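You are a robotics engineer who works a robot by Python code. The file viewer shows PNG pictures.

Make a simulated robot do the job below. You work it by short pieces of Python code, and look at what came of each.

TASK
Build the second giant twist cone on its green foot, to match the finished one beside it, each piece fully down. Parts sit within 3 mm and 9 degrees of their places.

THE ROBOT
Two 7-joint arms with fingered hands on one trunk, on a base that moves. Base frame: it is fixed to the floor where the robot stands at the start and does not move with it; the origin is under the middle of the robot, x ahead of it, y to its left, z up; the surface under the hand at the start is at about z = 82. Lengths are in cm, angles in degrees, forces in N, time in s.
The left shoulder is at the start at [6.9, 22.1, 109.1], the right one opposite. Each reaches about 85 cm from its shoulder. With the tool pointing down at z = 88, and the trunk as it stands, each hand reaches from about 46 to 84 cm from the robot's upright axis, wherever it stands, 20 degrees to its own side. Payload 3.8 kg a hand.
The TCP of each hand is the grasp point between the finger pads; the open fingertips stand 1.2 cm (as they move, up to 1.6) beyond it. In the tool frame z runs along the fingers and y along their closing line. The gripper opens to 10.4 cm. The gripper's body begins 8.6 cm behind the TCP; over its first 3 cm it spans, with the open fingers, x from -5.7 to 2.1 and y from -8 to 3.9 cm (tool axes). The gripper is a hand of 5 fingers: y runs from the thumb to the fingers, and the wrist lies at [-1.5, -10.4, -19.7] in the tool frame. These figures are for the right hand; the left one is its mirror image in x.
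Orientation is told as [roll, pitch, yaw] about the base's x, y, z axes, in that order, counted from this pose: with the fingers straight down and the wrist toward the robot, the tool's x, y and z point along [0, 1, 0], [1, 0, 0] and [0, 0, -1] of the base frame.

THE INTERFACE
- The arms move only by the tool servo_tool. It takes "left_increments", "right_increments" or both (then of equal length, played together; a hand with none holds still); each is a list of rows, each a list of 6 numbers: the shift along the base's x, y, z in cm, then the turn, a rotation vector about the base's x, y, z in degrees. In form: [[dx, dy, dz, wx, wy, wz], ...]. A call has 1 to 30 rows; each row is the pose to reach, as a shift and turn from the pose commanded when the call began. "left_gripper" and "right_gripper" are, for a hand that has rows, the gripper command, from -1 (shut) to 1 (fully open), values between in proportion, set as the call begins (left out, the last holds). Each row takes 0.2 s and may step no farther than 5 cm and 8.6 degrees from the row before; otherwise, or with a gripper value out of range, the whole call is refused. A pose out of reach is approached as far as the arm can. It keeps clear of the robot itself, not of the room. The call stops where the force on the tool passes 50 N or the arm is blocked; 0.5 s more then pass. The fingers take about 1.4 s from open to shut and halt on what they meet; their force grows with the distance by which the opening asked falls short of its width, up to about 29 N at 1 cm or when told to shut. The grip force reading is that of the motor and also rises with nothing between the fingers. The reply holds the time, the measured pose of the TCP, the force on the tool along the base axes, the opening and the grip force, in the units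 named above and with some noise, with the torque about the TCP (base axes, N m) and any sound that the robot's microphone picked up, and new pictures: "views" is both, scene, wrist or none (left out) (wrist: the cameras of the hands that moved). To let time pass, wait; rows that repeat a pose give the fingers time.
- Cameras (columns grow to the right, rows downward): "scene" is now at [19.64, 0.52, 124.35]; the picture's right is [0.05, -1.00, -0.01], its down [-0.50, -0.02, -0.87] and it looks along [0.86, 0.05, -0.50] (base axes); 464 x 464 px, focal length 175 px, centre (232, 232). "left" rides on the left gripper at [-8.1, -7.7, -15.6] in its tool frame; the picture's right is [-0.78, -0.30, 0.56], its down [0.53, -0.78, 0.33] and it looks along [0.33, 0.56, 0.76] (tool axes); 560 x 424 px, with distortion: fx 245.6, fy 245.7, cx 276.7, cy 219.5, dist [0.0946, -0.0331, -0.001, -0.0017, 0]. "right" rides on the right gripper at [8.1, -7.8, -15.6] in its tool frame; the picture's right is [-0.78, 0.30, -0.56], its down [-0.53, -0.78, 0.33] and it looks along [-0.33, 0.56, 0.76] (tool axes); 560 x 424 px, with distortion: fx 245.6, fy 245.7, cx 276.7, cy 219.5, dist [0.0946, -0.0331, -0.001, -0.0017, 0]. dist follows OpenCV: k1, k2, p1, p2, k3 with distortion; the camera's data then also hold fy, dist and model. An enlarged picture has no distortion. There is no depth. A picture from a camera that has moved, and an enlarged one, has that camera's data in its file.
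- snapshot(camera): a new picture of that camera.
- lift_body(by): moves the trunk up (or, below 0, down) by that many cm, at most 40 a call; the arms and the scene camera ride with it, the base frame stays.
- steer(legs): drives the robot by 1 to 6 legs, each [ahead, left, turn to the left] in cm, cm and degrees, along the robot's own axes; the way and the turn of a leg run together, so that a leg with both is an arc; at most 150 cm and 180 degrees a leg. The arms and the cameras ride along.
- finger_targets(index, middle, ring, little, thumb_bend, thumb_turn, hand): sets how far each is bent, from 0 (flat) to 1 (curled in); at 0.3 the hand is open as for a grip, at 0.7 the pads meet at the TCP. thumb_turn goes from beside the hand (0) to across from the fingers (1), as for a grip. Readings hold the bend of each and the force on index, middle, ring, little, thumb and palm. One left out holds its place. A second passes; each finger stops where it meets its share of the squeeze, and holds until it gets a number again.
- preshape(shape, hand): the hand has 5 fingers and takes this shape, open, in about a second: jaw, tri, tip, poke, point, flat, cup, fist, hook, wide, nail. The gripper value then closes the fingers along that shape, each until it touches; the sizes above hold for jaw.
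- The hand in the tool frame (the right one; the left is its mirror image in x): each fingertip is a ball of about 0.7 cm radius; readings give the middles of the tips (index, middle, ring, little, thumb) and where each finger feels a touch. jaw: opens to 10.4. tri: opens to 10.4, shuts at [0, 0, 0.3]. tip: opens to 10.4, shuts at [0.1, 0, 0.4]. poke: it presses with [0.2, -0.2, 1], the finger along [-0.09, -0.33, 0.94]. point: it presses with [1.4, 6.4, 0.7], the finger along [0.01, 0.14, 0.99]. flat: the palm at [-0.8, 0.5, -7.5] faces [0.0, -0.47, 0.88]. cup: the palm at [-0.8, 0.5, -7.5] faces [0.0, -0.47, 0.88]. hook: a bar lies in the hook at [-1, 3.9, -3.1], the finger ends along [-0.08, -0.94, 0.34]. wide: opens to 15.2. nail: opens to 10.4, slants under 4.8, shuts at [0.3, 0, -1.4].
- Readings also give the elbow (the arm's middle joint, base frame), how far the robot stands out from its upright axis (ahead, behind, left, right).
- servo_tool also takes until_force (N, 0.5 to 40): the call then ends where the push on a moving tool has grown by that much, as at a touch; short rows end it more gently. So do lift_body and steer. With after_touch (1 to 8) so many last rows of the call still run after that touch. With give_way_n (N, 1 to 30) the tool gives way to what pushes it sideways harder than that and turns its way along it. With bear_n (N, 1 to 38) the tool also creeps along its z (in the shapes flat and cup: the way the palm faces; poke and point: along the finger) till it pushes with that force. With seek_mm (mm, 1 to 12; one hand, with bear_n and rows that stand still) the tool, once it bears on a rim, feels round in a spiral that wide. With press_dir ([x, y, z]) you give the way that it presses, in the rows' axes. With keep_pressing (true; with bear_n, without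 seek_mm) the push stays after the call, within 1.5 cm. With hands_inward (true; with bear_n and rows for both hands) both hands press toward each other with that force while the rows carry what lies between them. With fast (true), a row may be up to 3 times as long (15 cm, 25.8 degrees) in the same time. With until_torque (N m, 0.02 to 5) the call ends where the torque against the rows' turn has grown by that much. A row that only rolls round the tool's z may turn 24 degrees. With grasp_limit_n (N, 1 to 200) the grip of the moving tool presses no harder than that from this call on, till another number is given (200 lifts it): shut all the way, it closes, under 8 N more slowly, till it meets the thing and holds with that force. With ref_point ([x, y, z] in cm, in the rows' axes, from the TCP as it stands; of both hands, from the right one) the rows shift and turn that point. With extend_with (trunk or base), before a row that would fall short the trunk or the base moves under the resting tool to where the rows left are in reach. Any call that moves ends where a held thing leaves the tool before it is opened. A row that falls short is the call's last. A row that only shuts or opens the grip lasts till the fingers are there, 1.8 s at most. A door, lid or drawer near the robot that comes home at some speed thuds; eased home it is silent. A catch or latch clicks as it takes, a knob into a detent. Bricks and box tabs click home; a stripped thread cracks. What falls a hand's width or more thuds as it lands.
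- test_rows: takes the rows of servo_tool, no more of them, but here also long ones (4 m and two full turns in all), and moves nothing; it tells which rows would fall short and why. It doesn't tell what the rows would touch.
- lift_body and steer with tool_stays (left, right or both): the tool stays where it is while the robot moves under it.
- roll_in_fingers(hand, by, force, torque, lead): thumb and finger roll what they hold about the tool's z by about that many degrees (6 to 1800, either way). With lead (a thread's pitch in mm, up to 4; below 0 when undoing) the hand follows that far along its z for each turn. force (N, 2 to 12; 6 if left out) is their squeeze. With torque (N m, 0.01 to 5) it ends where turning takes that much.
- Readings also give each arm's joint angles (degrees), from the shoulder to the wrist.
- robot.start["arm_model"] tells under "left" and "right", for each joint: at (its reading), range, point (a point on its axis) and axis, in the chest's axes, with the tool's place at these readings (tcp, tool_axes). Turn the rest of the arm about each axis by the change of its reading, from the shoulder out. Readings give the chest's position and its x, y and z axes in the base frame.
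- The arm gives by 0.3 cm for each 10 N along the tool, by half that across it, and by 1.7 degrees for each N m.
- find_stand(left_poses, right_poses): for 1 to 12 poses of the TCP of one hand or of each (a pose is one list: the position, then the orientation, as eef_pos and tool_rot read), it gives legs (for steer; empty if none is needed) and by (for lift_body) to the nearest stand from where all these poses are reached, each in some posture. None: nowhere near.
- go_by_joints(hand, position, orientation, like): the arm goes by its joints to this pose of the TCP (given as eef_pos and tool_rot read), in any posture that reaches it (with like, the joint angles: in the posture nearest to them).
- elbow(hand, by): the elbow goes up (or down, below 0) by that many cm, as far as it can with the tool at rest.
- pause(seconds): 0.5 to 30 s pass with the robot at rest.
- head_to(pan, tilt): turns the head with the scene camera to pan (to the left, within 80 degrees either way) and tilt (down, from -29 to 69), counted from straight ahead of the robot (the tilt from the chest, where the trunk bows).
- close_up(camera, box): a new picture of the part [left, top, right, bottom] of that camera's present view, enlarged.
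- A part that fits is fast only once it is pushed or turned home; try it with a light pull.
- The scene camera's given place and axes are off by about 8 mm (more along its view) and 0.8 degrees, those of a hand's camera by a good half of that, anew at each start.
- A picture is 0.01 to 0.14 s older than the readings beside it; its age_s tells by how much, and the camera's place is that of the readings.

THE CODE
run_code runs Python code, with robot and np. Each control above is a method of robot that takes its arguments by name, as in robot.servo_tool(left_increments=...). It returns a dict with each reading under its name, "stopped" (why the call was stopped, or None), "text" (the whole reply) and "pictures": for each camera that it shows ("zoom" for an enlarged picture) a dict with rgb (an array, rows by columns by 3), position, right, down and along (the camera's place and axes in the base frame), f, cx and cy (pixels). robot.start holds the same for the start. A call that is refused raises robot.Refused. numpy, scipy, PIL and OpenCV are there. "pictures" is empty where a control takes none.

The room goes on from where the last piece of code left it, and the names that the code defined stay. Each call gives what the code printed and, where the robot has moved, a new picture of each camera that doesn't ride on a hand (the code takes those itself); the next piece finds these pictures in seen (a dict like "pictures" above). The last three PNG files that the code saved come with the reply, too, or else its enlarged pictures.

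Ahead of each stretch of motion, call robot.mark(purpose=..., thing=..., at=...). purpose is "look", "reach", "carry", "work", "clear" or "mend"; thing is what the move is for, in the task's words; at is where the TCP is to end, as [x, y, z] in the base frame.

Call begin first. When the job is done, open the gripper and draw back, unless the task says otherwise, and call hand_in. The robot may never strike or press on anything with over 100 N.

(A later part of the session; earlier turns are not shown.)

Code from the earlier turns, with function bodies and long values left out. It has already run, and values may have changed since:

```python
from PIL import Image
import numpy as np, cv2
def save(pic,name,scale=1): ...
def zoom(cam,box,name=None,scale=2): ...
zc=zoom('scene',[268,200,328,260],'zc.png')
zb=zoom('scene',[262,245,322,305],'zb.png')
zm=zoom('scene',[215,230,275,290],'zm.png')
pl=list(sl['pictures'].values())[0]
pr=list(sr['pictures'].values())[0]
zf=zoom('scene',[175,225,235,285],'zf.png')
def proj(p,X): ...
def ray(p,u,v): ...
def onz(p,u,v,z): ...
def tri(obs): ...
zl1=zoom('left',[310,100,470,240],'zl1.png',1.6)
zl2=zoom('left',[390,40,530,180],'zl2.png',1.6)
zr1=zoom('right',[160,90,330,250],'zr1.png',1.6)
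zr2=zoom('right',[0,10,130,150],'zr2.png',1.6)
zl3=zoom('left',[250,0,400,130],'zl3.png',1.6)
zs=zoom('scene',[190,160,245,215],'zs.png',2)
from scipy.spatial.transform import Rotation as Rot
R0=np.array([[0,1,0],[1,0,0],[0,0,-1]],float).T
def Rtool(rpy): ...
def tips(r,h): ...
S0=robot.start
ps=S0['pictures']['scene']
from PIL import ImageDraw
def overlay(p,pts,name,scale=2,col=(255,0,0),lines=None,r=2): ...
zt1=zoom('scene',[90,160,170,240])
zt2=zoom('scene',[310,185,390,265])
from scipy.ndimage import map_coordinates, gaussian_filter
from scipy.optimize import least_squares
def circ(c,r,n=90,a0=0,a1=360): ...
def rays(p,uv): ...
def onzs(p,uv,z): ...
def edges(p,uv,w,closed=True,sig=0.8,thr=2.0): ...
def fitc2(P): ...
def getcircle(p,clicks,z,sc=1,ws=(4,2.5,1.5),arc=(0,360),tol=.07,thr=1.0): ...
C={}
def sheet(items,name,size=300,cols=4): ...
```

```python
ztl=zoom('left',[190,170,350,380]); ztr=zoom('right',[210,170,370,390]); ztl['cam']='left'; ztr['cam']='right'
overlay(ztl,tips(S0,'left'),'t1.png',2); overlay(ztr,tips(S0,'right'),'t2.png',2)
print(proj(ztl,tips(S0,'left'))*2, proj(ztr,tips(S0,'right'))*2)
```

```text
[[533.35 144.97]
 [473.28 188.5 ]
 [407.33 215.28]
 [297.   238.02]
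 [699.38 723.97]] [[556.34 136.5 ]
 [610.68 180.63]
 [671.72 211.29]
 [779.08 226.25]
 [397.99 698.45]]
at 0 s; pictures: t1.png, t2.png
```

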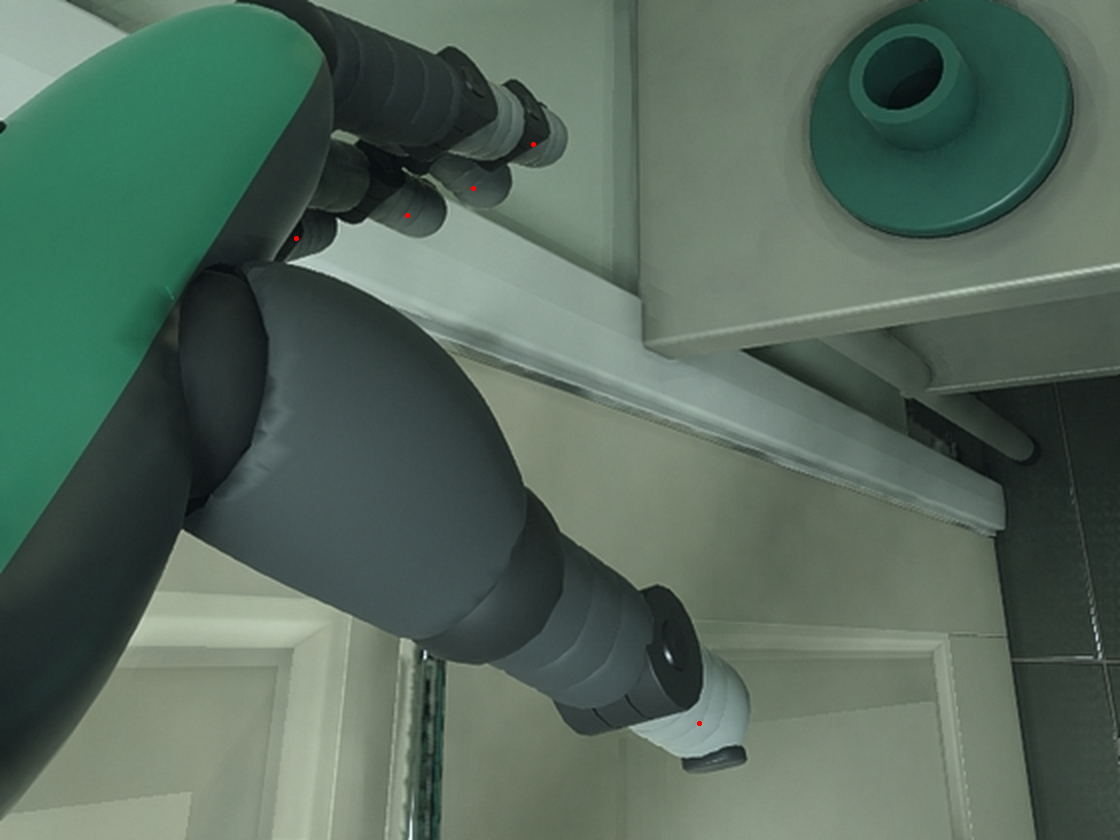

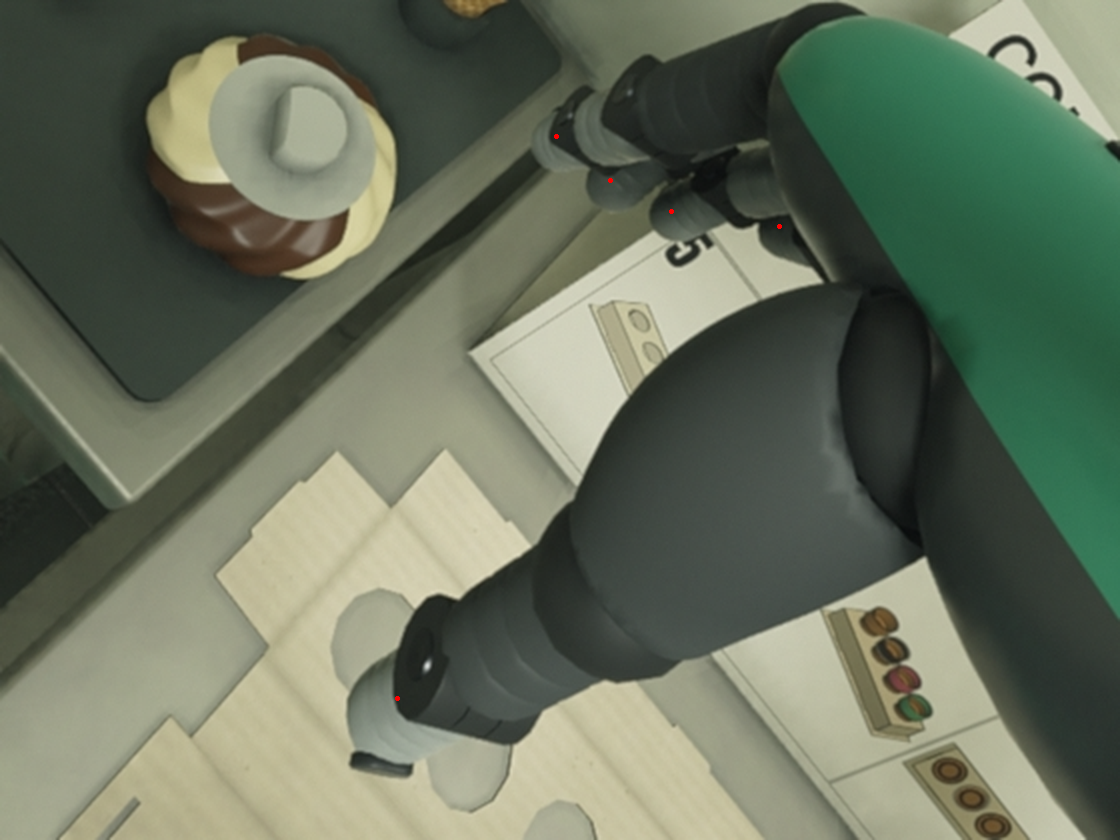

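```python
CAMS=['scene','left','right']
def corr(p,e):
    M=np.c_[p['right'],p['down'],p['along']]
    M2=M@Rot.from_rotvec(np.radians(e[3:])).as_matrix()
    q={k:v for k,v in p.items()}; q['position']=p['position']+M@e[:3]; q['right'],q['down'],q['along']=M2.T
    return q
TL=tips(S0,'left'); TR=tips(S0,'right')
KP=[(zt1,TL[0],(696,431),2),(zt1,TL[1],(616,432),2),(zt1,TL[2],(533,414),2),(zt1,TL[4],(300,660),2),
    (zt2,TR[0],(203,420),2),(zt2,TR[1],(302,422),2),(zt2,TR[2],(400,403),2),(zt2,TR[4],(637,793),2),
    (ztl,TL[0],(539,137),2),(ztl,TL[1],(484,180),2),(ztl,TL[2],(418,208),2),(ztl,TL[4],(699,706),2),
    (ztr,TR[0],(560,141),2),(ztr,TR[1],(614,183),2),(ztr,TR[2],(678,212),2),(ztr,TR[4],(398,715),2)]
FP={'stem':[(zm,(158,561),2),(zl1,(678,390),1.6),(zr2,(519,515),1.6)],
    'tpeg':[(zm,(531,397),2),(zl2,(517,397),1.6),(zr1,(116,187),1.6)]}
def bundle(C,FP,KP,E0=None,sigc=.03):
    ck=list(C); fk=list(FP)
    x0=np.r_[np.zeros(18) if E0 is None else np.concatenate([E0[c] for c in CAMS]),np.concatenate([np.r_[C[k][0]['c'],C[k][0]['r']] for k in ck]),np.concatenate([tri([(p,u[0]/s,u[1]/s) for p,u,s in FP[k]])[0] for k in fk])]
    def f(x,split=False):
        E={c:x[6*i:6*i+6] for i,c in enumerate(CAMS)}; out={}
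        out['prior']=np.r_[E['scene']/[.5,.5,.8,.6,.6,.6],E['left']/[.3,.3,.45,.35,.35,.35],E['right']/[.3,.3,.45,.35,.35,.35]]
        o=18
        for k in ck:
            c=x[o:o+4]; o+=4
            for j,ob in enumerate(C[k]):
                P=onzs(corr(ob['p'],E[ob['p']['cam']]),ob['e'],c[2])
                out[k,j]=(np.hypot(*(P[:,:2]-c[:2]).T)-c[3])/sigc*np.sqrt(6/len(P))
        for k in fk:
            X=x[o:o+3]; o+=3
            for j,(p,u,s) in enumerate(FP[k]):
                q=corr(p,E[p['cam']]); out[k,j]=np.cross(X-q['position'],ray(q,u[0]/s,u[1]/s))/.06
        for j,(p,X,u,s) in enumerate(KP):
            q=corr(p,E[p['cam']]); out['kp',j]=np.cross(X-q['position'],ray(q,u[0]/s,u[1]/s))/.12
        return out if split else np.concatenate(list(out.values()))
    r=least_squares(f,x0); x=r.x; sd=np.sqrt(np.diag(np.linalg.inv(r.jac.T@r.jac)))
    E={c:x[6*i:6*i+6] for i,c in enumerate(CAMS)}; o=18; G={}
    for i,c in enumerate(CAMS): print(c,E[c],sd[6*i:6*i+6])
    for k in ck: G[k]=x[o:o+4]; print(k,x[o:o+4],sd[o:o+4]); o+=4
    for k in fk: G[k]=x[o:o+3]; print(k,x[o:o+3],sd[o:o+3]); o+=3
    print({k:round(float(np.linalg.norm(v)),1) for k,v in f(x,True).items()})
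    return E,G
E,G=bundle(C,FP,KP)
def cc(p): return corr(p,E[p['cam']])
```

```text
scene [-0.22 -0.51 -0.7   0.41 -0.43 -0.25] [0.16 0.11 0.07 0.15 0.17 0.09]
left [-0.09  0.25 -0.14  0.22 -0.12 -0.07] [0.1  0.09 0.13 0.17 0.21 0.11]
right [ 0.01  0.03  0.37  0.19 -0.24 -0.16] [0.08 0.09 0.12 0.17 0.16 0.1 ]
hole [70.45 16.02 87.04  1.84] [0.23 0.09 0.22 0.01]
sock [70.45 16.02 87.04  2.5 ] [0.23 0.09 0.22 0.01]
mdisc [79.08 -4.23 86.    2.71] [0.3  0.08 0.26 0.02]
bdisc [ 63.65 -15.37  86.41   4.02] [0.18 0.09 0.21 0.02]
tdisc [67.77 -2.09 87.25  0.91] [0.21 0.06 0.21 0.01]
stem [63.18  5.83 87.33] [0.19 0.07 0.22]
tpeg [67.69 -2.08 88.44] [0.22 0.06 0.23]
{'prior': 2.5, ('hole', 0): 0.4, ('hole', 1): 0.3, ('hole', 2): 0.4, ('sock', 0): 0.7, ('sock', 1): 0.7, ('sock', 2): 0.9, ('mdisc', 0): 1.3, ('mdisc', 1): 0.9, ('mdisc', 2): 1.7, ('bdisc', 0): 1.0, ('bdisc', 1): 1.3, ('tdisc', 0): 1.4, ('tdisc', 1): 1.4, ('tdisc', 2): 2.7, ('stem', 0): 0.1, ('stem', 1): 0.1, ('stem', 2): 0.1, ('tpeg', 0): 0.3, ('tpeg', 1): 1.0, ('tpeg', 2): 1.3, ('kp', 0): 0.2, ('kp', 1): 0.4, ('kp', 2): 1.0, ('kp', 3): 1.1, ('kp', 4): 0.7, ('kp', 5): 0.1, ('kp', 6): 0.1, ('kp', 7): 1.1, ('kp', 8): 0.3, ('kp', 9): 0.8, ('kp', 10): 0.7, ('kp', 11): 0.9, ('kp', 12): 0.7, ('kp', 13): 0.4, ('kp', 14): 0.4, ('kp', 15): 0.3}
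at 0 s; pictures: none, as the robot has not moved
```

```python
def T(*obs): return tri([(cc(p),u/s,v/s) for p,(u,v),s in obs])
print('cone peg c1',T((zc,(369,244),2),(zr1,(648,122),1.6)),'c2',T((zc,(543,268),2),(zr1,(712,207),1.6)))
print('cone peg b1',T((zc,(360,299),2),(zr1,(633,149),1.6)),'b2',T((zc,(537,325),2),(zr1,(694,224),1.6)))
print('big peg',T((zb,(372,288),2),(zr1,(341,427),1.6)),T((zb,(450,374),2),(zr1,(333,503),1.6)))
print('mid peg',T((zm,(559,143),2),(zl2,(308,201),1.6)),T((zm,(639,143),2),(zl2,(361,162),1.6)))
print('mat corner',T((zf,(620,875),2),(zl1,(620,548),1.6),(zr2,(357,570),1.6)))
def topview(p,c,z,h=6,res=400,corrd=True):
    q=cc(p) if corrd else p
    g=(np.arange(res)+.5)/res*2*h-h
    Yg,Xg=np.meshgrid(-g,-g)   # up = +x, left = +y
    P=np.c_[c[0]+Xg.ravel(),c[1]+Yg.ravel(),np.full(res*res,z)]
    uv=proj(q,P).reshape(res,res,2).astype('float32')-.5
    return cv2.remap(p['rgb'].astype('uint8'),uv[...,0],uv[...,1],cv2.INTER_CUBIC)
def sideview(p,c,z0,z1,h=7,ppc=40,corrd=True):
    q=cc(p) if corrd else p
    d=np.array(c[:2])-q['position'][:2]; d/=np.linalg.norm(d); rt=np.array([d[1],-d[0]])
    s=(np.arange(int(2*h*ppc))+.5)/ppc-h; zz=z1-(np.arange(int((z1-z0)*ppc))+.5)/ppc
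    Sg,Zg=np.meshgrid(s,zz)
    P=np.c_[c[0]+Sg.ravel()*rt[0],c[1]+Sg.ravel()*rt[1],Zg.ravel()]
    uv=proj(q,P).reshape(Sg.shape+(2,)).astype('float32')-.5
    im=cv2.remap(p['rgb'].astype('uint8'),uv[...,0],uv[...,1],cv2.INTER_CUBIC)
    for z in range(int(np.ceil(z0)),int(z1)+1):
        y=int((z1-z)*ppc); cv2.line(im,(0,y),(12,y),(255,255,0),1); cv2.putText(im,str(z),(14,y+4),0,.35,(255,255,0),1)
        cv2.circle(im,(int(h*ppc),y),1,(255,0,0),-1)
    return im
def grid(im,h):
    im=im.copy(); n=im.shape[0]
    for i in range(-int(h),int(h)+1):
        for j in range(-int(h),int(h)+1):
            cv2.circle(im,(int(round(n/2+i*n/2/h)),int(round(n/2+j*n/2/h))),2 if (i==0 and j==0) else 1,(255,0,0),-1)
    return im
rows=[np.hstack([grid(topview(p,G['bdisc'],G['bdisc'][2],6),6) for p in (zb,zr1)]+[grid(topview(zm,G['tdisc'],G['tdisc'][2],3),3)]),
      np.hstack([grid(topview(p,G['mdisc'],G['mdisc'][2],5),5) for p in (zm,zl2,zr1)])]
Image.fromarray(np.vstack(rows)).save('top.png')
```

```text
cone peg c1 (array([ 77.13, -16.83,  99.41]), [0.1, 0.1]) c2 (array([ 76.24, -20.7 ,  99.17]), [0.12, 0.12])
cone peg b1 (array([ 77.77, -17.15,  97.65]), [0.03, 0.03]) b2 (array([ 76.89, -21.01,  97.47]), [0.04, 0.04])
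big peg (array([ 64.56, -13.88,  88.01]), [0.01, 0.01]) (array([ 61.16, -14.84,  88.58]), [0.24, 0.24])
mid peg (array([79.69, -3.2 , 87.66]), [0.03, 0.03]) (array([79.85, -5.24, 87.56]), [0.04, 0.04])
mat corner (array([61.49,  9.35, 82.18]), [0.17, 0.02, 0.16])
at 0 s; pictures: top.png
```

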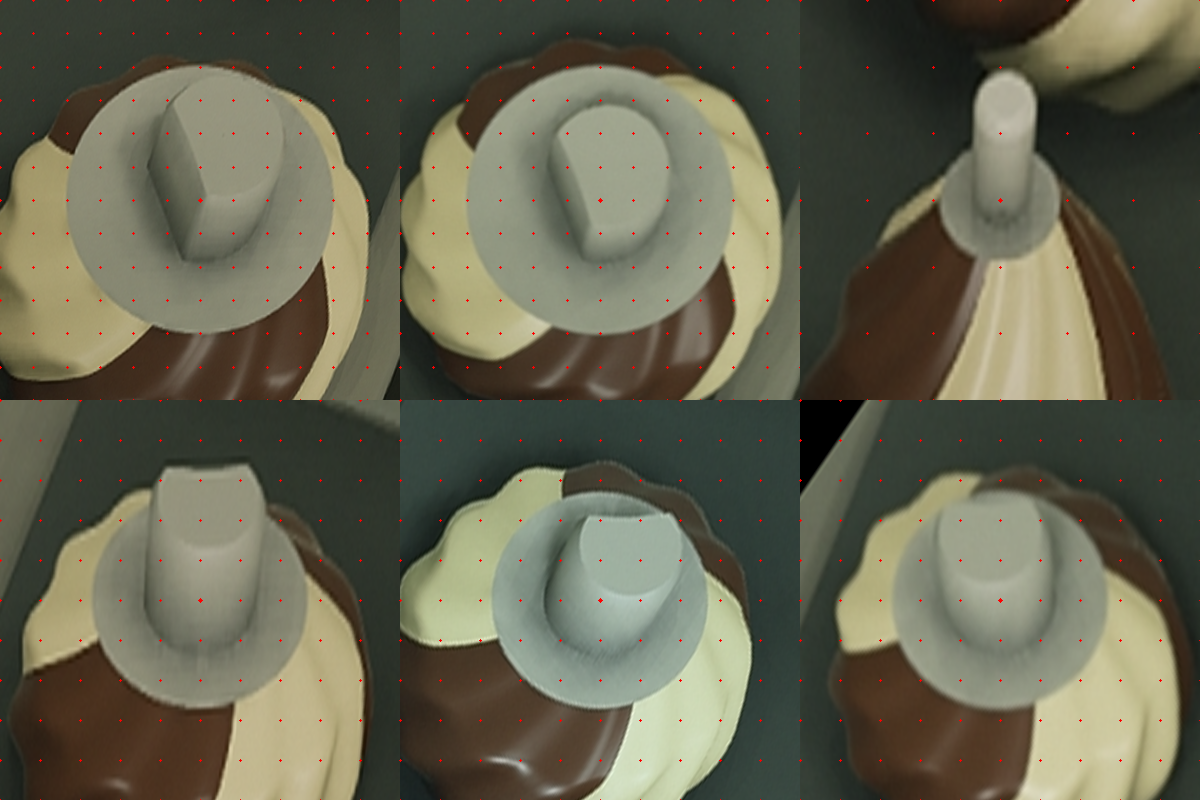

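```python
print('model stem',onz(cc(zs),405/2,72/2,115))
C2={}
C2['mbase']=[getcircle(zf,[(459,245),(670,345),(880,235),(560,146)],83,2,arc=(60,300),thr=.5),getcircle(zl1,[(129,200),(230,277),(390,120),(300,47)],83,1.6,arc=(0,140),thr=.5)]
for p,u,s in [(zf,(666,108),2)]: print(onz(cc(p),u[0]/s,u[1]/s,87.04))
mod=onz(cc(zf),664/2,108/2,87.04)
zmod=zoom('scene',[170,155,270,255]); zmod['cam']='scene'
a=sideview(zmod,mod,80,120,7,22)
b=sideview(zc,[78.3,-19.2],80,120,7,22)
c=sideview(zf,G['hole'],80,120,7,22)
Image.fromarray(np.hstack([a,b,c])).save('side.png')
ch=G['stem']
Image.fromarray(np.vstack([np.hstack([sideview(zb,G['bdisc'],80,90,7,45),sideview(zm,G['mdisc'],80,90,6,45)]),np.hstack([sideview(zm,G['tdisc'],80,90,7,45),sideview(zm,ch,80,90,6,45)])])).save('side2.png')
rows=[np.hstack([grid(topview(p,[78.3,-19.2],z,6),6) for p,z in ((zc,97.6),(zr1,97.6),(zc,99.2))]),
      np.hstack([grid(topview(zr1,[78.3,-19.2],99.2,6),6),grid(topview(zb,G['bdisc'],88.0,3),3),grid(topview(zl2,G['mdisc'],87.6,3),3)])]
Image.fromarray(np.vstack(rows)).save('top.png')
```

```text
model stem [ 87.82  11.44 115.  ]
[86.13 11.1  87.04]
at 0 s; pictures: side.png, side2.png, top.png
```

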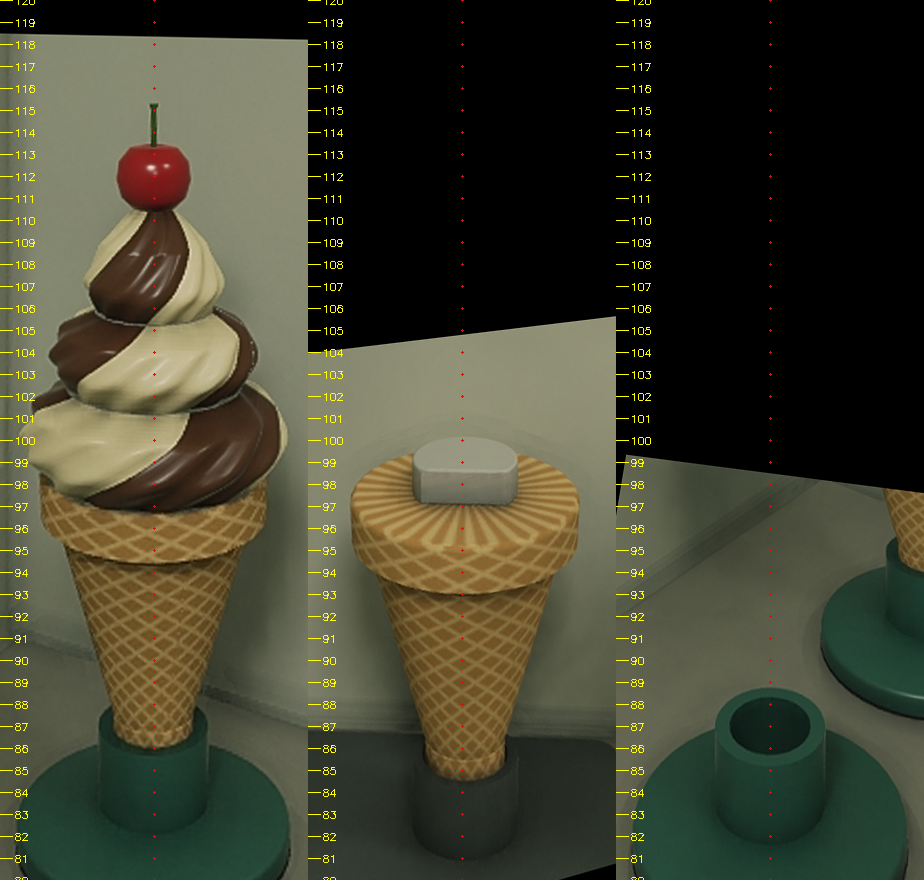

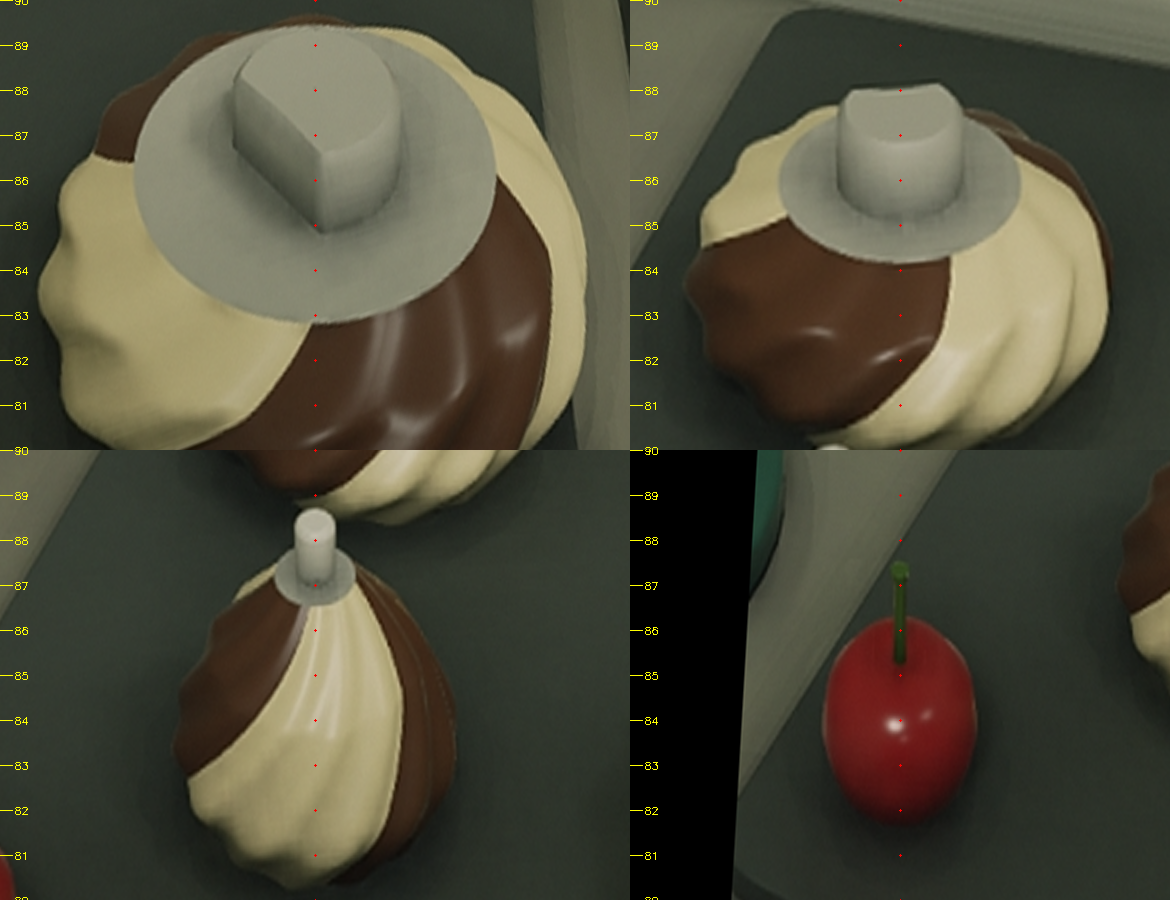

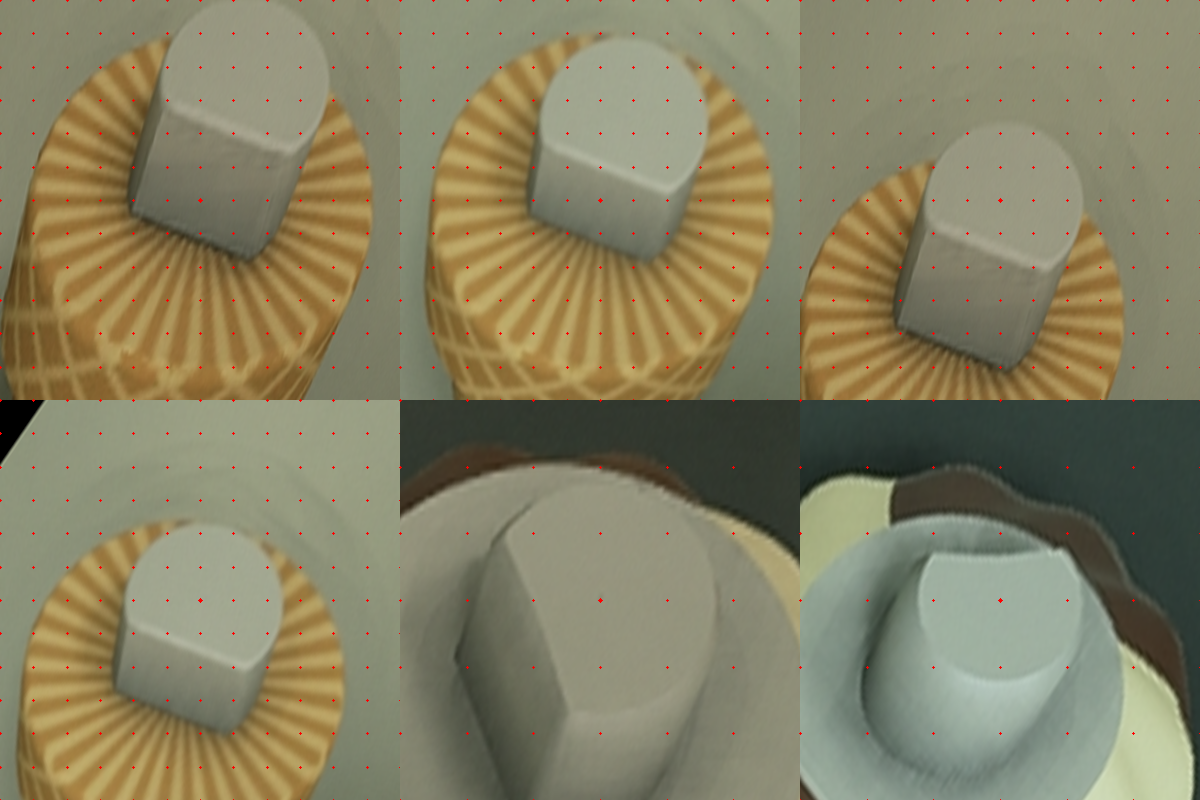

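```python
def rows_to(r,h,pos,rpy):
    Rc=Rtool(r[h+'_tool_rot']); Rt=Rtool(rpy)
    return list(np.array(pos)-r[h+'_eef_pos'])+list(np.degrees(Rot.from_matrix(Rt@Rc.T).as_rotvec()))
for h,pos,rpy in [('right',[78.3,-19.35,98.5],[0,0,-20]),('right',[78.3,-19.35,104],[0,0,0]),('right',[70.45,16,104],[0,0,30]),('right',[70.45,16,115],[0,0,30]),('right',[79.1,-4.2,86],[0,0,0]),('left',[79.1,-4.2,86],[0,0,-20]),('left',[70.45,16,115],[0,0,0]),('left',[67.7,-2.1,85],[0,0,-20]),('left',[63.65,-15.4,87],[0,0,-30])]:
    t=robot.test_rows(**{h+'_increments':[rows_to(S0,h,pos,rpy)]})
    print(h,pos,rpy,t['text'])
t=robot.find_stand(right_poses=[[78.3,-19.35,98.5,0,0,-20],[78.3,-19.35,104,0,0,-20],[70.45,16,104,0,0,20],[70.45,16,115,0,0,30],[79.1,-4.2,86,0,0,0],[63.65,-15.4,87,0,0,0]])
print(t)
```

```text
right [78.3, -19.35, 98.5] [0, 0, -20] right hand would fall short: row 1 (row 1: joint 1, 2 at its end (1 is at the shoulder); short by 9.3 cm and 6.0 degrees; another posture of the arm reaches the last pose; with extend_with the robot looks for a place from which the rows are in reach)
right fingertips at the last pose, as now bent (base frame): [[83.9, -20.8, 98.2], [83.5, -22.4, 98.1], [82.9, -24.0, 98.5], [82.2, -25.3, 100.4], [72.7, -17.3, 98.3]]
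right [78.3, -19.35, 104] [0, 0, 0] right hand would fall short: row 1 (row 1: joint 2 at its end (1 is at the shoulder); short by 8.4 cm and 0.0 degrees; the last pose is in reach with the trunk moved by -5.0 cm; with extend_with the robot looks for a place from which the rows are in reach)
right fingertips at the last pose, as now bent (base frame): [[84.1, -18.8, 103.7], [84.2, -20.5, 103.6], [84.2, -22.2, 104.0], [84.0, -23.7, 105.9], [72.4, -19.3, 103.8]]
right [70.45, 16, 104] [0, 0, 30] right hand would fall short: row 1 (row 1: joint 2 at its end (1 is at the shoulder); short by 24.7 cm and 18.0 degrees; no clear posture reaches the last pose from here; it does with the base 10.0 cm ahead and 0.0 to the left; it does with the tool turned by [15.0, -26.0, 0.0] degrees about the base axes; with extend_with the robot looks for a place from which the rows are in reach)
right fingertips at the last pose, as now bent (base frame): [[75.2, 19.4, 103.7], [76.1, 18.0, 103.6], [77.0, 16.5, 104.0], [77.5, 15.1, 105.9], [65.3, 13.1, 103.8]]
right [70.45, 16, 115] [0, 0, 30] right hand would fall short: row 1 (row 1: joint 2 at its end (1 is at the shoulder); short by 25.9 cm and 19.0 degrees; no clear posture reaches the last pose from here; it does with the base 20.0 cm ahead and 0.0 to the left; with extend_with the robot looks for a place from which the rows are in reach)
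right fingertips at the last pose, as now bent (base frame): [[75.2, 19.4, 114.7], [76.1, 18.0, 114.6], [77.0, 16.5, 115.0], [77.5, 15.1, 116.9], [65.3, 13.1, 114.8]]
right [79.1, -4.2, 86] [0, 0, 0] right hand would fall short: row 1 (row 1: joint 1, 2 at its end (1 is at the shoulder); short by 18.2 cm and 0.0 degrees; the last pose is in reach with the trunk moved by -5.0 cm; with extend_with the robot looks for a place from which the rows are in reach)
right fingertips at the last pose, as now bent (base frame): [[84.9, -3.6, 85.7], [85.0, -5.3, 85.6], [85.0, -7.0, 86.0], [84.8, -8.5, 87.9], [73.2, -4.2, 85.8]]
left [79.1, -4.2, 86] [0, 0, -20] left hand would fall short: row 1 (row 1: the arm is stretched; short by 5.4 cm and 2.0 degrees; the last pose is in reach with the trunk moved by -15.0 cm; with extend_with the robot looks for a place from which the rows are in reach)
left fingertips at the last pose, as now bent (base frame): [[84.3, -6.8, 85.7], [85.0, -5.2, 85.6], [85.7, -3.7, 86.0], [85.9, -2.1, 87.9], [73.5, -2.2, 85.8]]
left [70.45, 16, 115] [0, 0, 0] every row is in reach
left fingertips at the last pose, as now bent (base frame): [[76.2, 15.4, 114.7], [76.3, 17.1, 114.6], [76.4, 18.8, 115.0], [76.1, 20.3, 116.9], [64.5, 16.0, 114.8]]
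left [67.7, -2.1, 85] [0, 0, -20] every row is in reach
left fingertips at the last pose, as now bent (base frame): [[72.9, -4.7, 84.7], [73.6, -3.1, 84.6], [74.3, -1.6, 85.0], [74.5, 0.0, 86.9], [62.1, -0.1, 84.8]]
left [63.65, -15.4, 87] [0, 0, -30] every row is in reach
left fingertips at the last pose, as now bent (base frame): [[68.4, -18.9, 86.7], [69.3, -17.4, 86.6], [70.2, -16.0, 87.0], [70.7, -14.6, 88.9], [58.5, -12.5, 86.8]]
{'stopped': None, 'text': 'legs: [[15.0, 15.0, 0.0]]\nby: 0.0', 'legs': [[15.0, 15.0, 0.0]], 'by': 0.0, 'pictures': {}}
at 0 s; pictures: scene
```

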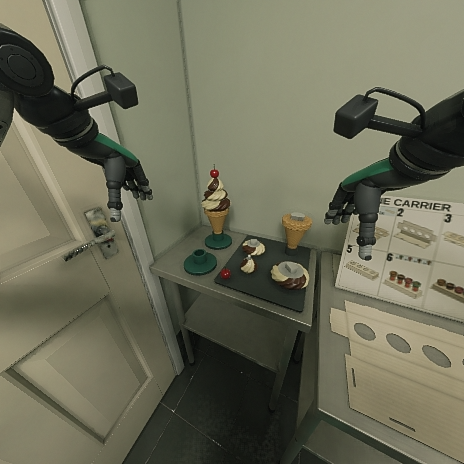

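```python
for nm,p,uv in [('L green',pl,(800/1.5,622/1.5)),('L green2',pl,(772/1.5,635/1.5)),('R green',pr,(20/1.5,590/1.5)),('R green2',pr,(95/1.5,630/1.5))]:
    print(nm,[onz(cc(p),*uv,z) for z in (10,25,45,70)])
q=cc(ps)
for n,(u,v,z) in dict(FL=(300,536,82),FR=(621,650,82),BR=(633,498,82),BL=(407,450,82),T2FL=(636,818,82),T2BL=(643,505,82),T2F=(845,927,82),door1=(356,750,0),door2=(247,927,0),leg=(545,818,0),leg2=(382,727,0)).items(): print(n,onz(q,u/2,v/2,z))
print('handle end',T((ps,(134,512),2),(pl,(350,580),1.5)))
print('FL corner',T((ps,(300,536),2),(pl,(437,379),1.5)))
print('BL corner',T((ps,(407,450),2),(pl,(428,190),1.5)))
print('FR corner',T((ps,(621,650),2),(pr,(264,447),1.5)))
print('poster corner',T((ps,(670,573),2),(pr,(402,389),1.5)),T((ps,(712,391),2),(pr,(614,252),1.5)))
a=zoom('left',[440,340,560,424],'a.png',1.3); b=zoom('right',[0,320,140,424],'b.png',1.3)
```

```text
L green [array([20.94, 12.52, 10.  ]), array([23.94, 12.85, 25.  ]), array([27.93, 13.29, 45.  ]), array([32.93, 13.84, 70.  ])]
L green2 [array([20.17, 18.14, 10.  ]), array([23.27, 17.75, 25.  ]), array([27.39, 17.24, 45.  ]), array([32.55, 16.6 , 70.  ])]
R green [array([21.02, -3.18, 10.  ]), array([23.53, -4.06, 25.  ]), array([26.86, -5.22, 45.  ]), array([31.03, -6.68, 70.  ])]
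R green2 [array([ 18.35, -18.56,  10.  ]), array([ 21.21, -17.42,  25.  ]), array([ 25.01, -15.89,  45.  ]), array([ 29.77, -13.99,  70.  ])]
FL [67.14 34.22 82.  ]
FR [ 47.7 -17.4  82. ]
BR [ 82.08 -31.03  82.  ]
BL [102.27  21.3   82.  ]
T2FL [ 31.76 -13.53  82.  ]
T2BL [ 79.64 -32.17  82.  ]
T2F [ 26.56 -26.84  82.  ]
door1 [66.02 36.87  0.  ]
door2 [33.15 50.24  0.  ]
leg [ 54.19 -17.09   0.  ]
leg2 [72.33 30.69  0.  ]
handle end (array([ 47.4 ,  38.29, 102.49]), [0.17, 0.17])
FL corner (array([69.43, 35.69, 79.98]), [0.11, 0.11])
BL corner (array([107.02,  22.76,  79.35]), [0.3, 0.3])
FR corner (array([ 47.58, -17.17,  82.27]), [0.13, 0.13])
poster corner (array([ 61.68, -29.74,  81.54]), [0.02, 0.02]) (array([ 79.51, -37.99, 106.17]), [0.12, 0.12])
at 0 s; pictures: a.png, b.png
```

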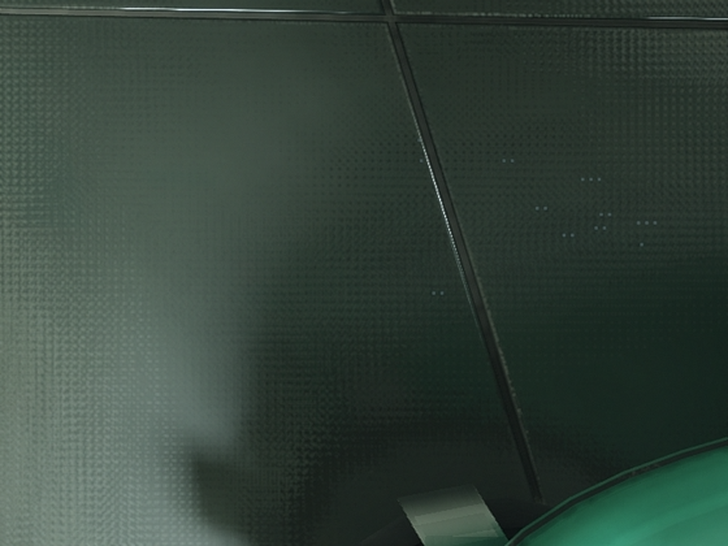

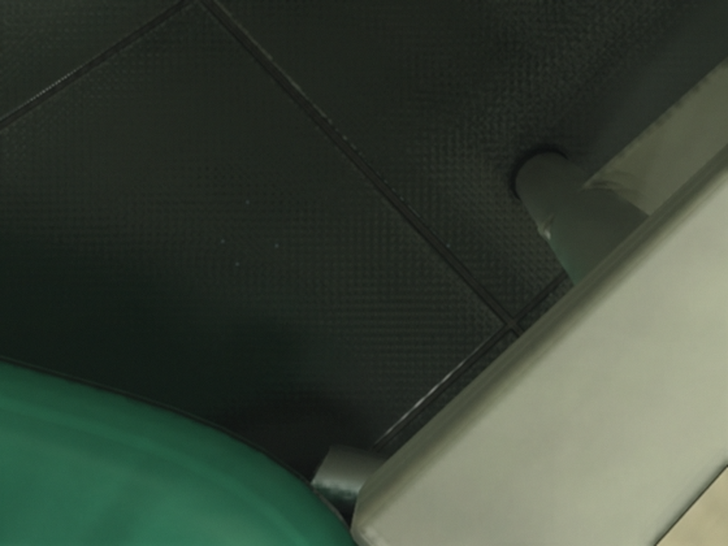

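```python
AM=S0['arm_model']
def fk(h,q):
    m=AM[h]; Rr=np.eye(3); t=np.zeros(3); pts=[]; axs=[]
    for i in range(7):
        a=np.array(m['axis'][i]); a=a/np.linalg.norm(a); p=np.array(m['point'][i])
        pts.append(Rr@p+t); axs.append(Rr@a)
        Ri=Rot.from_rotvec(a*np.radians(q[i]-m['at'][i])).as_matrix()
        t=Rr@(p-Ri@p)+t; Rr=Rr@Ri
    return Rr@np.array(m['tcp'])+t, Rr@np.array(m['tool_axes']).T, np.array(pts), np.array(axs)
CH0=(np.array(S0['chest position']),np.array(S0['chest axes']).T)
def chest_at(x,y,hd,ch=CH0):
    Rz=Rot.from_euler('z',hd,degrees=True).as_matrix(); return (Rz@ch[0]+[x,y,0],Rz@ch[1])
def fkw(h,q,ch):
    p,R,pts,axs=fk(h,q); return ch[1]@p+ch[0],ch[1]@R,pts@ch[1].T+ch[0],axs@ch[1].T
def ik(h,pos,R,ch,q0,it=60,margin=3,pull=0.0):
    lo,hi=np.array(AM[h]['range']).T; lo=lo+margin; hi=hi-margin; q=np.clip(np.array(q0,float),lo,hi)
    for k in range(it):
        p,Rc,pts,axs=fkw(h,q,ch)
        e=np.r_[pos-p,20*Rot.from_matrix(R@Rc.T).as_rotvec()]
        if np.linalg.norm(e)<.03: break
        J=np.vstack([np.cross(axs,p-pts).T,20*axs.T]); act=np.ones(7)
        en=e*min(1,10/np.linalg.norm(e))
        for _ in range(3):
            Ja=J*act; dq=np.degrees(Ja.T@np.linalg.solve(Ja@Ja.T+2*np.eye(6),en))
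            bad=((q<=lo+1e-6)&(dq<0))|((q>=hi-1e-6)&(dq>0))
            if not bad.any(): break
            act[bad]=0
        q=np.clip(q+dq,lo,hi)
    return q,np.linalg.norm(e)
for h in ('left','right'):
    p,R,pts,_=fkw(h,S0[h+'_joint angles'],CH0); print(p,pts[[1,3,5]])
    print(fk(h,np.zeros(7))[2][[1,3,5]])
def yawrange(h,pos,ch,q0,y0):
    q,e=ik(h,np.array(pos),Rtool([0,0,y0]),ch,q0,200)
    if e>.1: return None
    out=[]
    for sg in (-1,1):
        qq=q.copy(); y=y0
        while abs(y-y0)<200:
            q2,e=ik(h,np.array(pos),Rtool([0,0,y+sg*10]),ch,qq,40)
            if e>.1: break
            qq=q2; y+=sg*10
        out.append(y)
    return out,q.round()
import time; t0=time.time()
POS=dict(cone=[78.3,-19.35,98.5],big=[63.65,-15.4,87.3],med=[79.1,-4.2,86],tip=[67.7,-2.1,84.2],cherry=[63.2,5.8,84.2],t100=[70.45,16,100],t108=[70.45,16,108],t115=[70.45,16,115])
for st in [(12,8,15),(18,10,15),(15,8,25)]:
    ch=chest_at(*st); print(st)
    for k,v in POS.items(): print('  ',k,yawrange('right',v,ch,S0['right_joint angles'],40))
print(time.time()-t0)
```

```text
[ 52.51  23.19 112.18] [[  6.92  22.11 109.  ]
 [ 29.17  41.07 106.44]
 [ 42.09  24.67 131.91]]
[[  3.97  22.11   0.02]
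 [  6.94  22.12 -29.18]
 [  4.    22.11 -61.98]]
[ 47.65 -17.84 109.05] [[  6.92 -22.11 109.  ]
 [ 14.03 -42.73 128.65]
 [ 37.23 -19.36 128.78]]
[[  3.97 -22.11   0.02]
 [  6.94 -22.11 -29.18]
 [  3.99 -22.1  -61.98]]
(12, 8, 15)
   cone ([-110, 110], array([-20., 110.,  31.,  84., 122., -55., -26.]))
   big ([-110, 210], array([  2.,  49.,  28., 124.,  68., -86., -11.]))
   med ([-60, 100], array([-45., 125.,  39.,  91., 111., -31.,  -2.]))
   tip ([-90, 170], array([-28., 118.,  23., 119.,  79., -28.,  33.]))
   cherry ([-40, 150], array([-32., 132.,  29., 126.,  61., -30.,  65.]))
   t100 ([20, 90], array([-40., 144.,  59.,  99.,  98., -49.,  36.]))
   t108 ([30, 80], array([-39., 144.,  70.,  92., 103., -61.,  30.]))
   t115 None
(18, 10, 15)
   cone ([-140, 140], array([  7.,  91.,  18.,  97., 104., -68., -18.]))
   big ([30, 220], array([   2.,   30.,   40.,  134.,   63., -102.,  -20.]))
   med ([-90, 140], array([-31., 116.,  27., 107.,  99., -31.,   8.]))
   tip ([-90, 230], array([-12., 101.,  10., 132.,  69., -40.,  32.]))
   cherry ([30, 190], array([-26., 123.,  24., 139.,  53., -36.,  70.]))
   t100 ([0, 120], array([-24., 143.,  47., 114., 101., -42.,  44.]))
   t108 ([10, 110], array([-20., 143.,  53., 107., 113., -52.,  35.]))
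   t115 ([20, 100], array([-19., 144.,  59.,  97., 119., -62.,  29.]))
(15, 8, 25)
   cone ([-90, 130], array([ 19.,  64.,  33.,  97.,  77., -95., -18.]))
   big ([30, 220], array([  -7.,   29.,   53.,  134.,   65., -100.,  -19.]))
   med ([-120, 190], array([-14., 102.,  13., 107.,  92., -38.,   8.]))
   tip ([-90, 230], array([-20.,  70.,  29., 133.,  63., -63.,  18.]))
   cherry ([40, 240], array([-12., 107.,  10., 140.,  55., -44.,  60.]))
   t100 ([-30, 150], array([-19., 134.,  40., 115.,  98., -46.,  45.]))
   t108 ([-20, 140], array([-15., 134.,  46., 108., 109., -55.,  36.]))
   t115 ([-10, 120], array([-13., 138.,  50.,  98., 117., -63.,  30.]))
0.9586865901947021
at 0 s; pictures: none, as the robot has not moved
```

```python
a['cam']='left'; b['cam']='right'
for z in (5,10,16):
    print(z,'L wheel',onz(cc(a),400/1.3,500/1.3,z),onz(cc(a),475/1.3,487/1.3,z),'R wheel',onz(cc(b),332/1.3,446/1.3,z),onz(cc(b),383/1.3,457/1.3,z))
print('side leg',onz(cc(b),540/1.3,175/1.3,0))
POS=dict(cone=([78.3,-19.35,98.5],40),cone_up=([78.3,-19.35,105],40),big=([63.65,-15.4,87.3],40),med=([79.1,-4.2,86.9],10),tip=([67.7,-2.1,84.2],70),cherry=([63.2,5.8,84.2],70),t100=([70.45,16,99.5],70),t107=([70.45,16,106.7],70),t110=([70.45,16,110],70),t115=([70.45,16,115],70))
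for st in [(15,8,30),(14,10,35),(18,10,25),(18,12,30),(16,14,30),(18,14,35),(12,12,40)]:
    ch=chest_at(*st); print(st,'Rshoulder',fkw('right',np.zeros(7),ch)[2][1],'Lsh',fkw('left',np.zeros(7),ch)[2][1])
    print('  ',{k:(lambda r:r and r[0])(yawrange('right',v[0],ch,S0['right_joint angles'],v[1])) for k,v in POS.items()})
```

```text
5 L wheel [20.22 19.64  5.  ] [19.98 16.25  5.  ] R wheel [ 20.42 -16.69   5.  ] [ 20.6  -19.58   5.  ]
10 L wheel [21.2  19.46 10.  ] [20.98 16.2  10.  ] R wheel [ 21.25 -16.4   10.  ] [ 21.41 -19.17  10.  ]
16 L wheel [22.39 19.24 16.  ] [22.18 16.14 16.  ] R wheel [ 22.24 -16.06  16.  ] [ 22.39 -18.68  16.  ]
side leg [ 36.48 -18.88   0.  ]
(15, 8, 30) Rshoulder [ 32.05  -7.69 109.  ] Lsh [  9.94  30.61 109.  ]
   {'cone': [-60, 120], 'cone_up': [-40, 110], 'big': [30, 160], 'med': [-120, 200], 'tip': [20, 230], 'cherry': [50, 250], 't100': [-50, 170], 't107': [-40, 160], 't110': [-30, 150], 't115': [-20, 140]}
(14, 10, 35) Rshoulder [ 32.35  -4.14 109.  ] Lsh [  6.99  32.08 109.  ]
   {'cone': [-60, 130], 'cone_up': [-40, 90], 'big': [20, 150], 'med': [-140, 200], 'tip': [20, 230], 'cherry': [60, 250], 't100': [-70, 190], 't107': [-60, 170], 't110': [-50, 160], 't115': [-40, 150]}
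(18, 10, 25) Rshoulder [ 33.61  -7.11 109.  ] Lsh [ 14.93  32.96 109.  ]
   {'cone': [-50, 130], 'cone_up': [-140, 110], 'big': [30, 170], 'med': [-120, 210], 'tip': [40, 240], 'cherry': [70, 260], 't100': [-40, 170], 't107': [-30, 160], 't110': [-30, 150], 't115': [-20, 140]}
(18, 12, 30) Rshoulder [ 35.05  -3.69 109.  ] Lsh [ 12.94  34.61 109.  ]
   {'cone': [-60, 110], 'cone_up': [-40, 90], 'big': [30, 150], 'med': [-130, 210], 'tip': [40, 240], 'cherry': [70, 260], 't100': [-70, 200], 't107': [-50, 180], 't110': [-50, 170], 't115': [-40, 160]}
(16, 14, 30) Rshoulder [ 33.05  -1.69 109.  ] Lsh [ 10.94  36.61 109.  ]
   {'cone': [-60, 130], 'cone_up': [-50, 110], 'big': [10, 150], 'med': [-120, 200], 'tip': [20, 230], 'cherry': [60, 250], 't100': [-80, 200], 't107': [-60, 170], 't110': [-50, 160], 't115': [-40, 150]}
(18, 14, 35) Rshoulder [ 36.35  -0.14 109.  ] Lsh [ 10.99  36.08 109.  ]
   {'cone': [-60, 100], 'cone_up': [-40, 80], 'big': [20, 140], 'med': [-140, 200], 'tip': [40, 230], 'cherry': None, 't100': [-90, 230], 't107': [-70, 190], 't110': [-60, 170], 't115': [-50, 160]}
(12, 12, 40) Rshoulder [ 31.51  -0.49 109.  ] Lsh [  3.09  33.38 109.  ]
   {'cone': [-60, 90], 'cone_up': [-50, 80], 'big': [0, 140], 'med': [-130, 190], 'tip': [0, 220], 'cherry': [50, 250], 't100': [-100, 210], 't107': [-70, 170], 't110': [-60, 160], 't115': [-50, 150]}
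at 0 s; pictures: none, as the robot has not moved
```

```python
ST=(15,13,33); CH1=chest_at(*ST)
nW=np.array([0.352,0.936,0]); uW=np.array([0.936,-0.352,0])
def handcam(h,p,R):
    sx=-1 if h=='left' else 1
    rt=np.array([-0.777,0.297*sx,-0.556*sx]); dn=np.array([-0.534*sx,-0.777,0.333]); al=np.array([-0.333*sx,0.556,0.762])
    return dict(position=p+R@[8.1*sx,-7.75,-15.6],right=R@rt,down=R@dn,along=R@al,f=245.6,cx=276.7,cy=219.5)
W=np.array([[70.45,16,84],[70.45,16,100],[70.45,16,116],[68,-2,108],[64,-15,106],[75,0,108]])
def cost(q,show=False):
    p,R,pts,_=fkw('left',q,CH1); cam=handcam('left',p,R); uv=proj(cam,W); dep=(W-cam['position'])@cam['along']
    relu=lambda x:np.maximum(x,0)
    r=[relu(345-uv[:,0])/10,relu(uv[:,0]-535)/10,relu(25-uv[:,1])/10,relu(uv[:,1]-400)/10,relu(10-dep)]
    r.append((cam['position']-[40,20,93])/[3,5,2])
    r.append([relu(pts[3]@nW-42),relu(pts[5]@nW-42),relu(p@nW-42),relu(19-np.hypot(*(p[:2]-[70.45,16]))),relu(p@uW-43),relu(p[2]-97)])
    lo,hi=np.array(AM['left']['range']).T
    r.append(relu(lo+12-q)/3); r.append(relu(q-hi+12)/3); r.append([relu(14-q[1])/2])
    r.append((q-[10,20,-30,100,40,-20,30])/80)
    if show: print(q.round(),'tcp',p,'cam',cam['position'],'elbow',pts[3],'wrist',pts[5],'n',pts[[3,5]]@nW,'\n',uv.round().tolist(),'toolz',R[:,2],'tooly',R[:,1])
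    return np.concatenate([np.ravel(x) for x in r])
rng=np.random.default_rng(0); sols=[]
for i in range(25):
    q0=np.array([0,20,-30,100,0,0,0])+rng.normal(size=7)*[20,5,20,15,80,40,80]
    s=least_squares(cost,q0,max_nfev=80); sols.append((s.cost,s.x))
sols.sort(key=lambda s:s[0]); last=None
for c_,q in sols[:14]:
    if last is not None and abs(c_-last)<.01: continue
    last=c_; print(round(c_,2)); cost(q,True)
```

```text
5.66
[-20.  14. -52. 133.  55. -21.  93.] tcp [44.15 10.81 92.91] cam [35.04 27.6  90.9 ] elbow [-5.32 31.87 83.48] wrist [26.1  22.76 87.29] n [27.96 30.49] 
 [[338.0, 50.0], [441.0, 127.0], [546.0, 205.0], [386.0, 240.0], [329.0, 273.0], [401.0, 210.0]] toolz [ 0.51 -0.57  0.64] tooly [ 0.68 -0.18 -0.71]
6.17
[  9.  27. -76. 132. 133.  19.  31.] tcp [44.39 10.09 92.58] cam [34.1  26.25 91.14] elbow [ 2.65 43.89 81.61] wrist [25.45 20.89 87.58] n [42.02 28.51] 
 [[337.0, 63.0], [439.0, 136.0], [545.0, 212.0], [387.0, 250.0], [330.0, 286.0], [401.0, 220.0]] toolz [ 0.57 -0.55  0.61] tooly [ 0.68 -0.11 -0.73]
7.52
[  3.  14. -41. 135.  76. -53. 148.] tcp [46.6  14.39 97.24] cam [43.96 32.01 90.06] elbow [ 4.15 38.49 80.19] wrist [33.69 32.23 93.34] n [37.48 42.03] 
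 [[535.0, 25.0], [537.0, 221.0], [539.0, 367.0], [391.0, 254.0], [332.0, 233.0], [436.0, 245.0]] toolz [ 0.58 -0.56  0.6 ] tooly [ 0.02 -0.72 -0.69]
8.03
[ -2.  22. -42. 132.   1.  20. -14.] tcp [50.12 26.29 98.31] cam [34.42 22.06 88.09] elbow [-0.08 40.37 81.48] wrist [31.16 32.35 88.11] n [37.76 41.25] 
 [[531.0, 353.0], [398.0, 246.0], [327.0, 189.0], [444.0, 120.0], [541.0, 24.0], [435.0, 159.0]] toolz [ 1.   -0.09  0.03] tooly [-0.05 -0.28  0.96]
8.38
[   5.   30.  -60.  133. -110.   11.  -76.] tcp [43.79 12.96 93.68] cam [37.35 30.79 90.56] elbow [ 0.36 44.74 82.5 ] wrist [27.84 27.14 86.99] n [42.  35.2] 
 [[340.0, 25.0], [445.0, 112.0], [545.0, 196.0], [383.0, 221.0], [329.0, 248.0], [403.0, 190.0]] toolz [ 0.41 -0.61  0.68] tooly [ 0.66 -0.32 -0.68]
8.48
[  10.   26.  -76.  132.  -46.  -20. -150.] tcp [44.64 10.2  92.6 ] cam [34.34 26.36 91.17] elbow [ 2.81 43.89 81.57] wrist [25.65 20.97 87.72] n [42.07 28.66] 
 [[338.0, 65.0], [439.0, 139.0], [546.0, 216.0], [386.0, 253.0], [329.0, 287.0], [401.0, 223.0]] toolz [ 0.57 -0.55  0.61] tooly [ 0.67 -0.12 -0.73]
9.85
[  4.  29. -46. 128.  20.  22.  19.] tcp [49.67 24.86 95.55] cam [30.84 24.82 91.77] elbow [ 0.72 44.6  82.34] wrist [31.63 33.74 85.76] n [42.   42.72] 
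 [[342.0, 379.0], [333.0, 263.0], [326.0, 178.0], [442.0, 212.0], [552.0, 214.0], [408.0, 227.0]] toolz [ 0.83 -0.55 -0.02] tooly [0.23 0.3  0.93]
9.91
[ -1.  24. -41. 128.   2.  21.  34.] tcp [49.7  24.86 95.45] cam [30.85 24.82 91.72] elbow [-0.07 41.78 81.77] wrist [31.62 33.75 85.71] n [39.08 42.72] 
 [[342.0, 378.0], [333.0, 262.0], [326.0, 177.0], [442.0, 211.0], [552.0, 213.0], [408.0, 226.0]] toolz [ 0.83 -0.55 -0.03] tooly [0.23 0.3  0.93]
10.74
[ -7.  29. -40. 126.  46.  -3.  58.] tcp [48.64 24.61 84.12] cam [33.3  33.42 91.6 ] elbow [-3.3  42.46 83.22] wrist [28.56 34.21 81.95] n [38.59 42.07] 
 [[317.0, 223.0], [414.0, 175.0], [542.0, 110.0], [517.0, 251.0], [542.0, 332.0], [483.0, 221.0]] toolz [ 0.59 -0.8   0.07] tooly [ 0.81  0.59 -0.07]
at 0 s; pictures: none, as the robot has not moved
```

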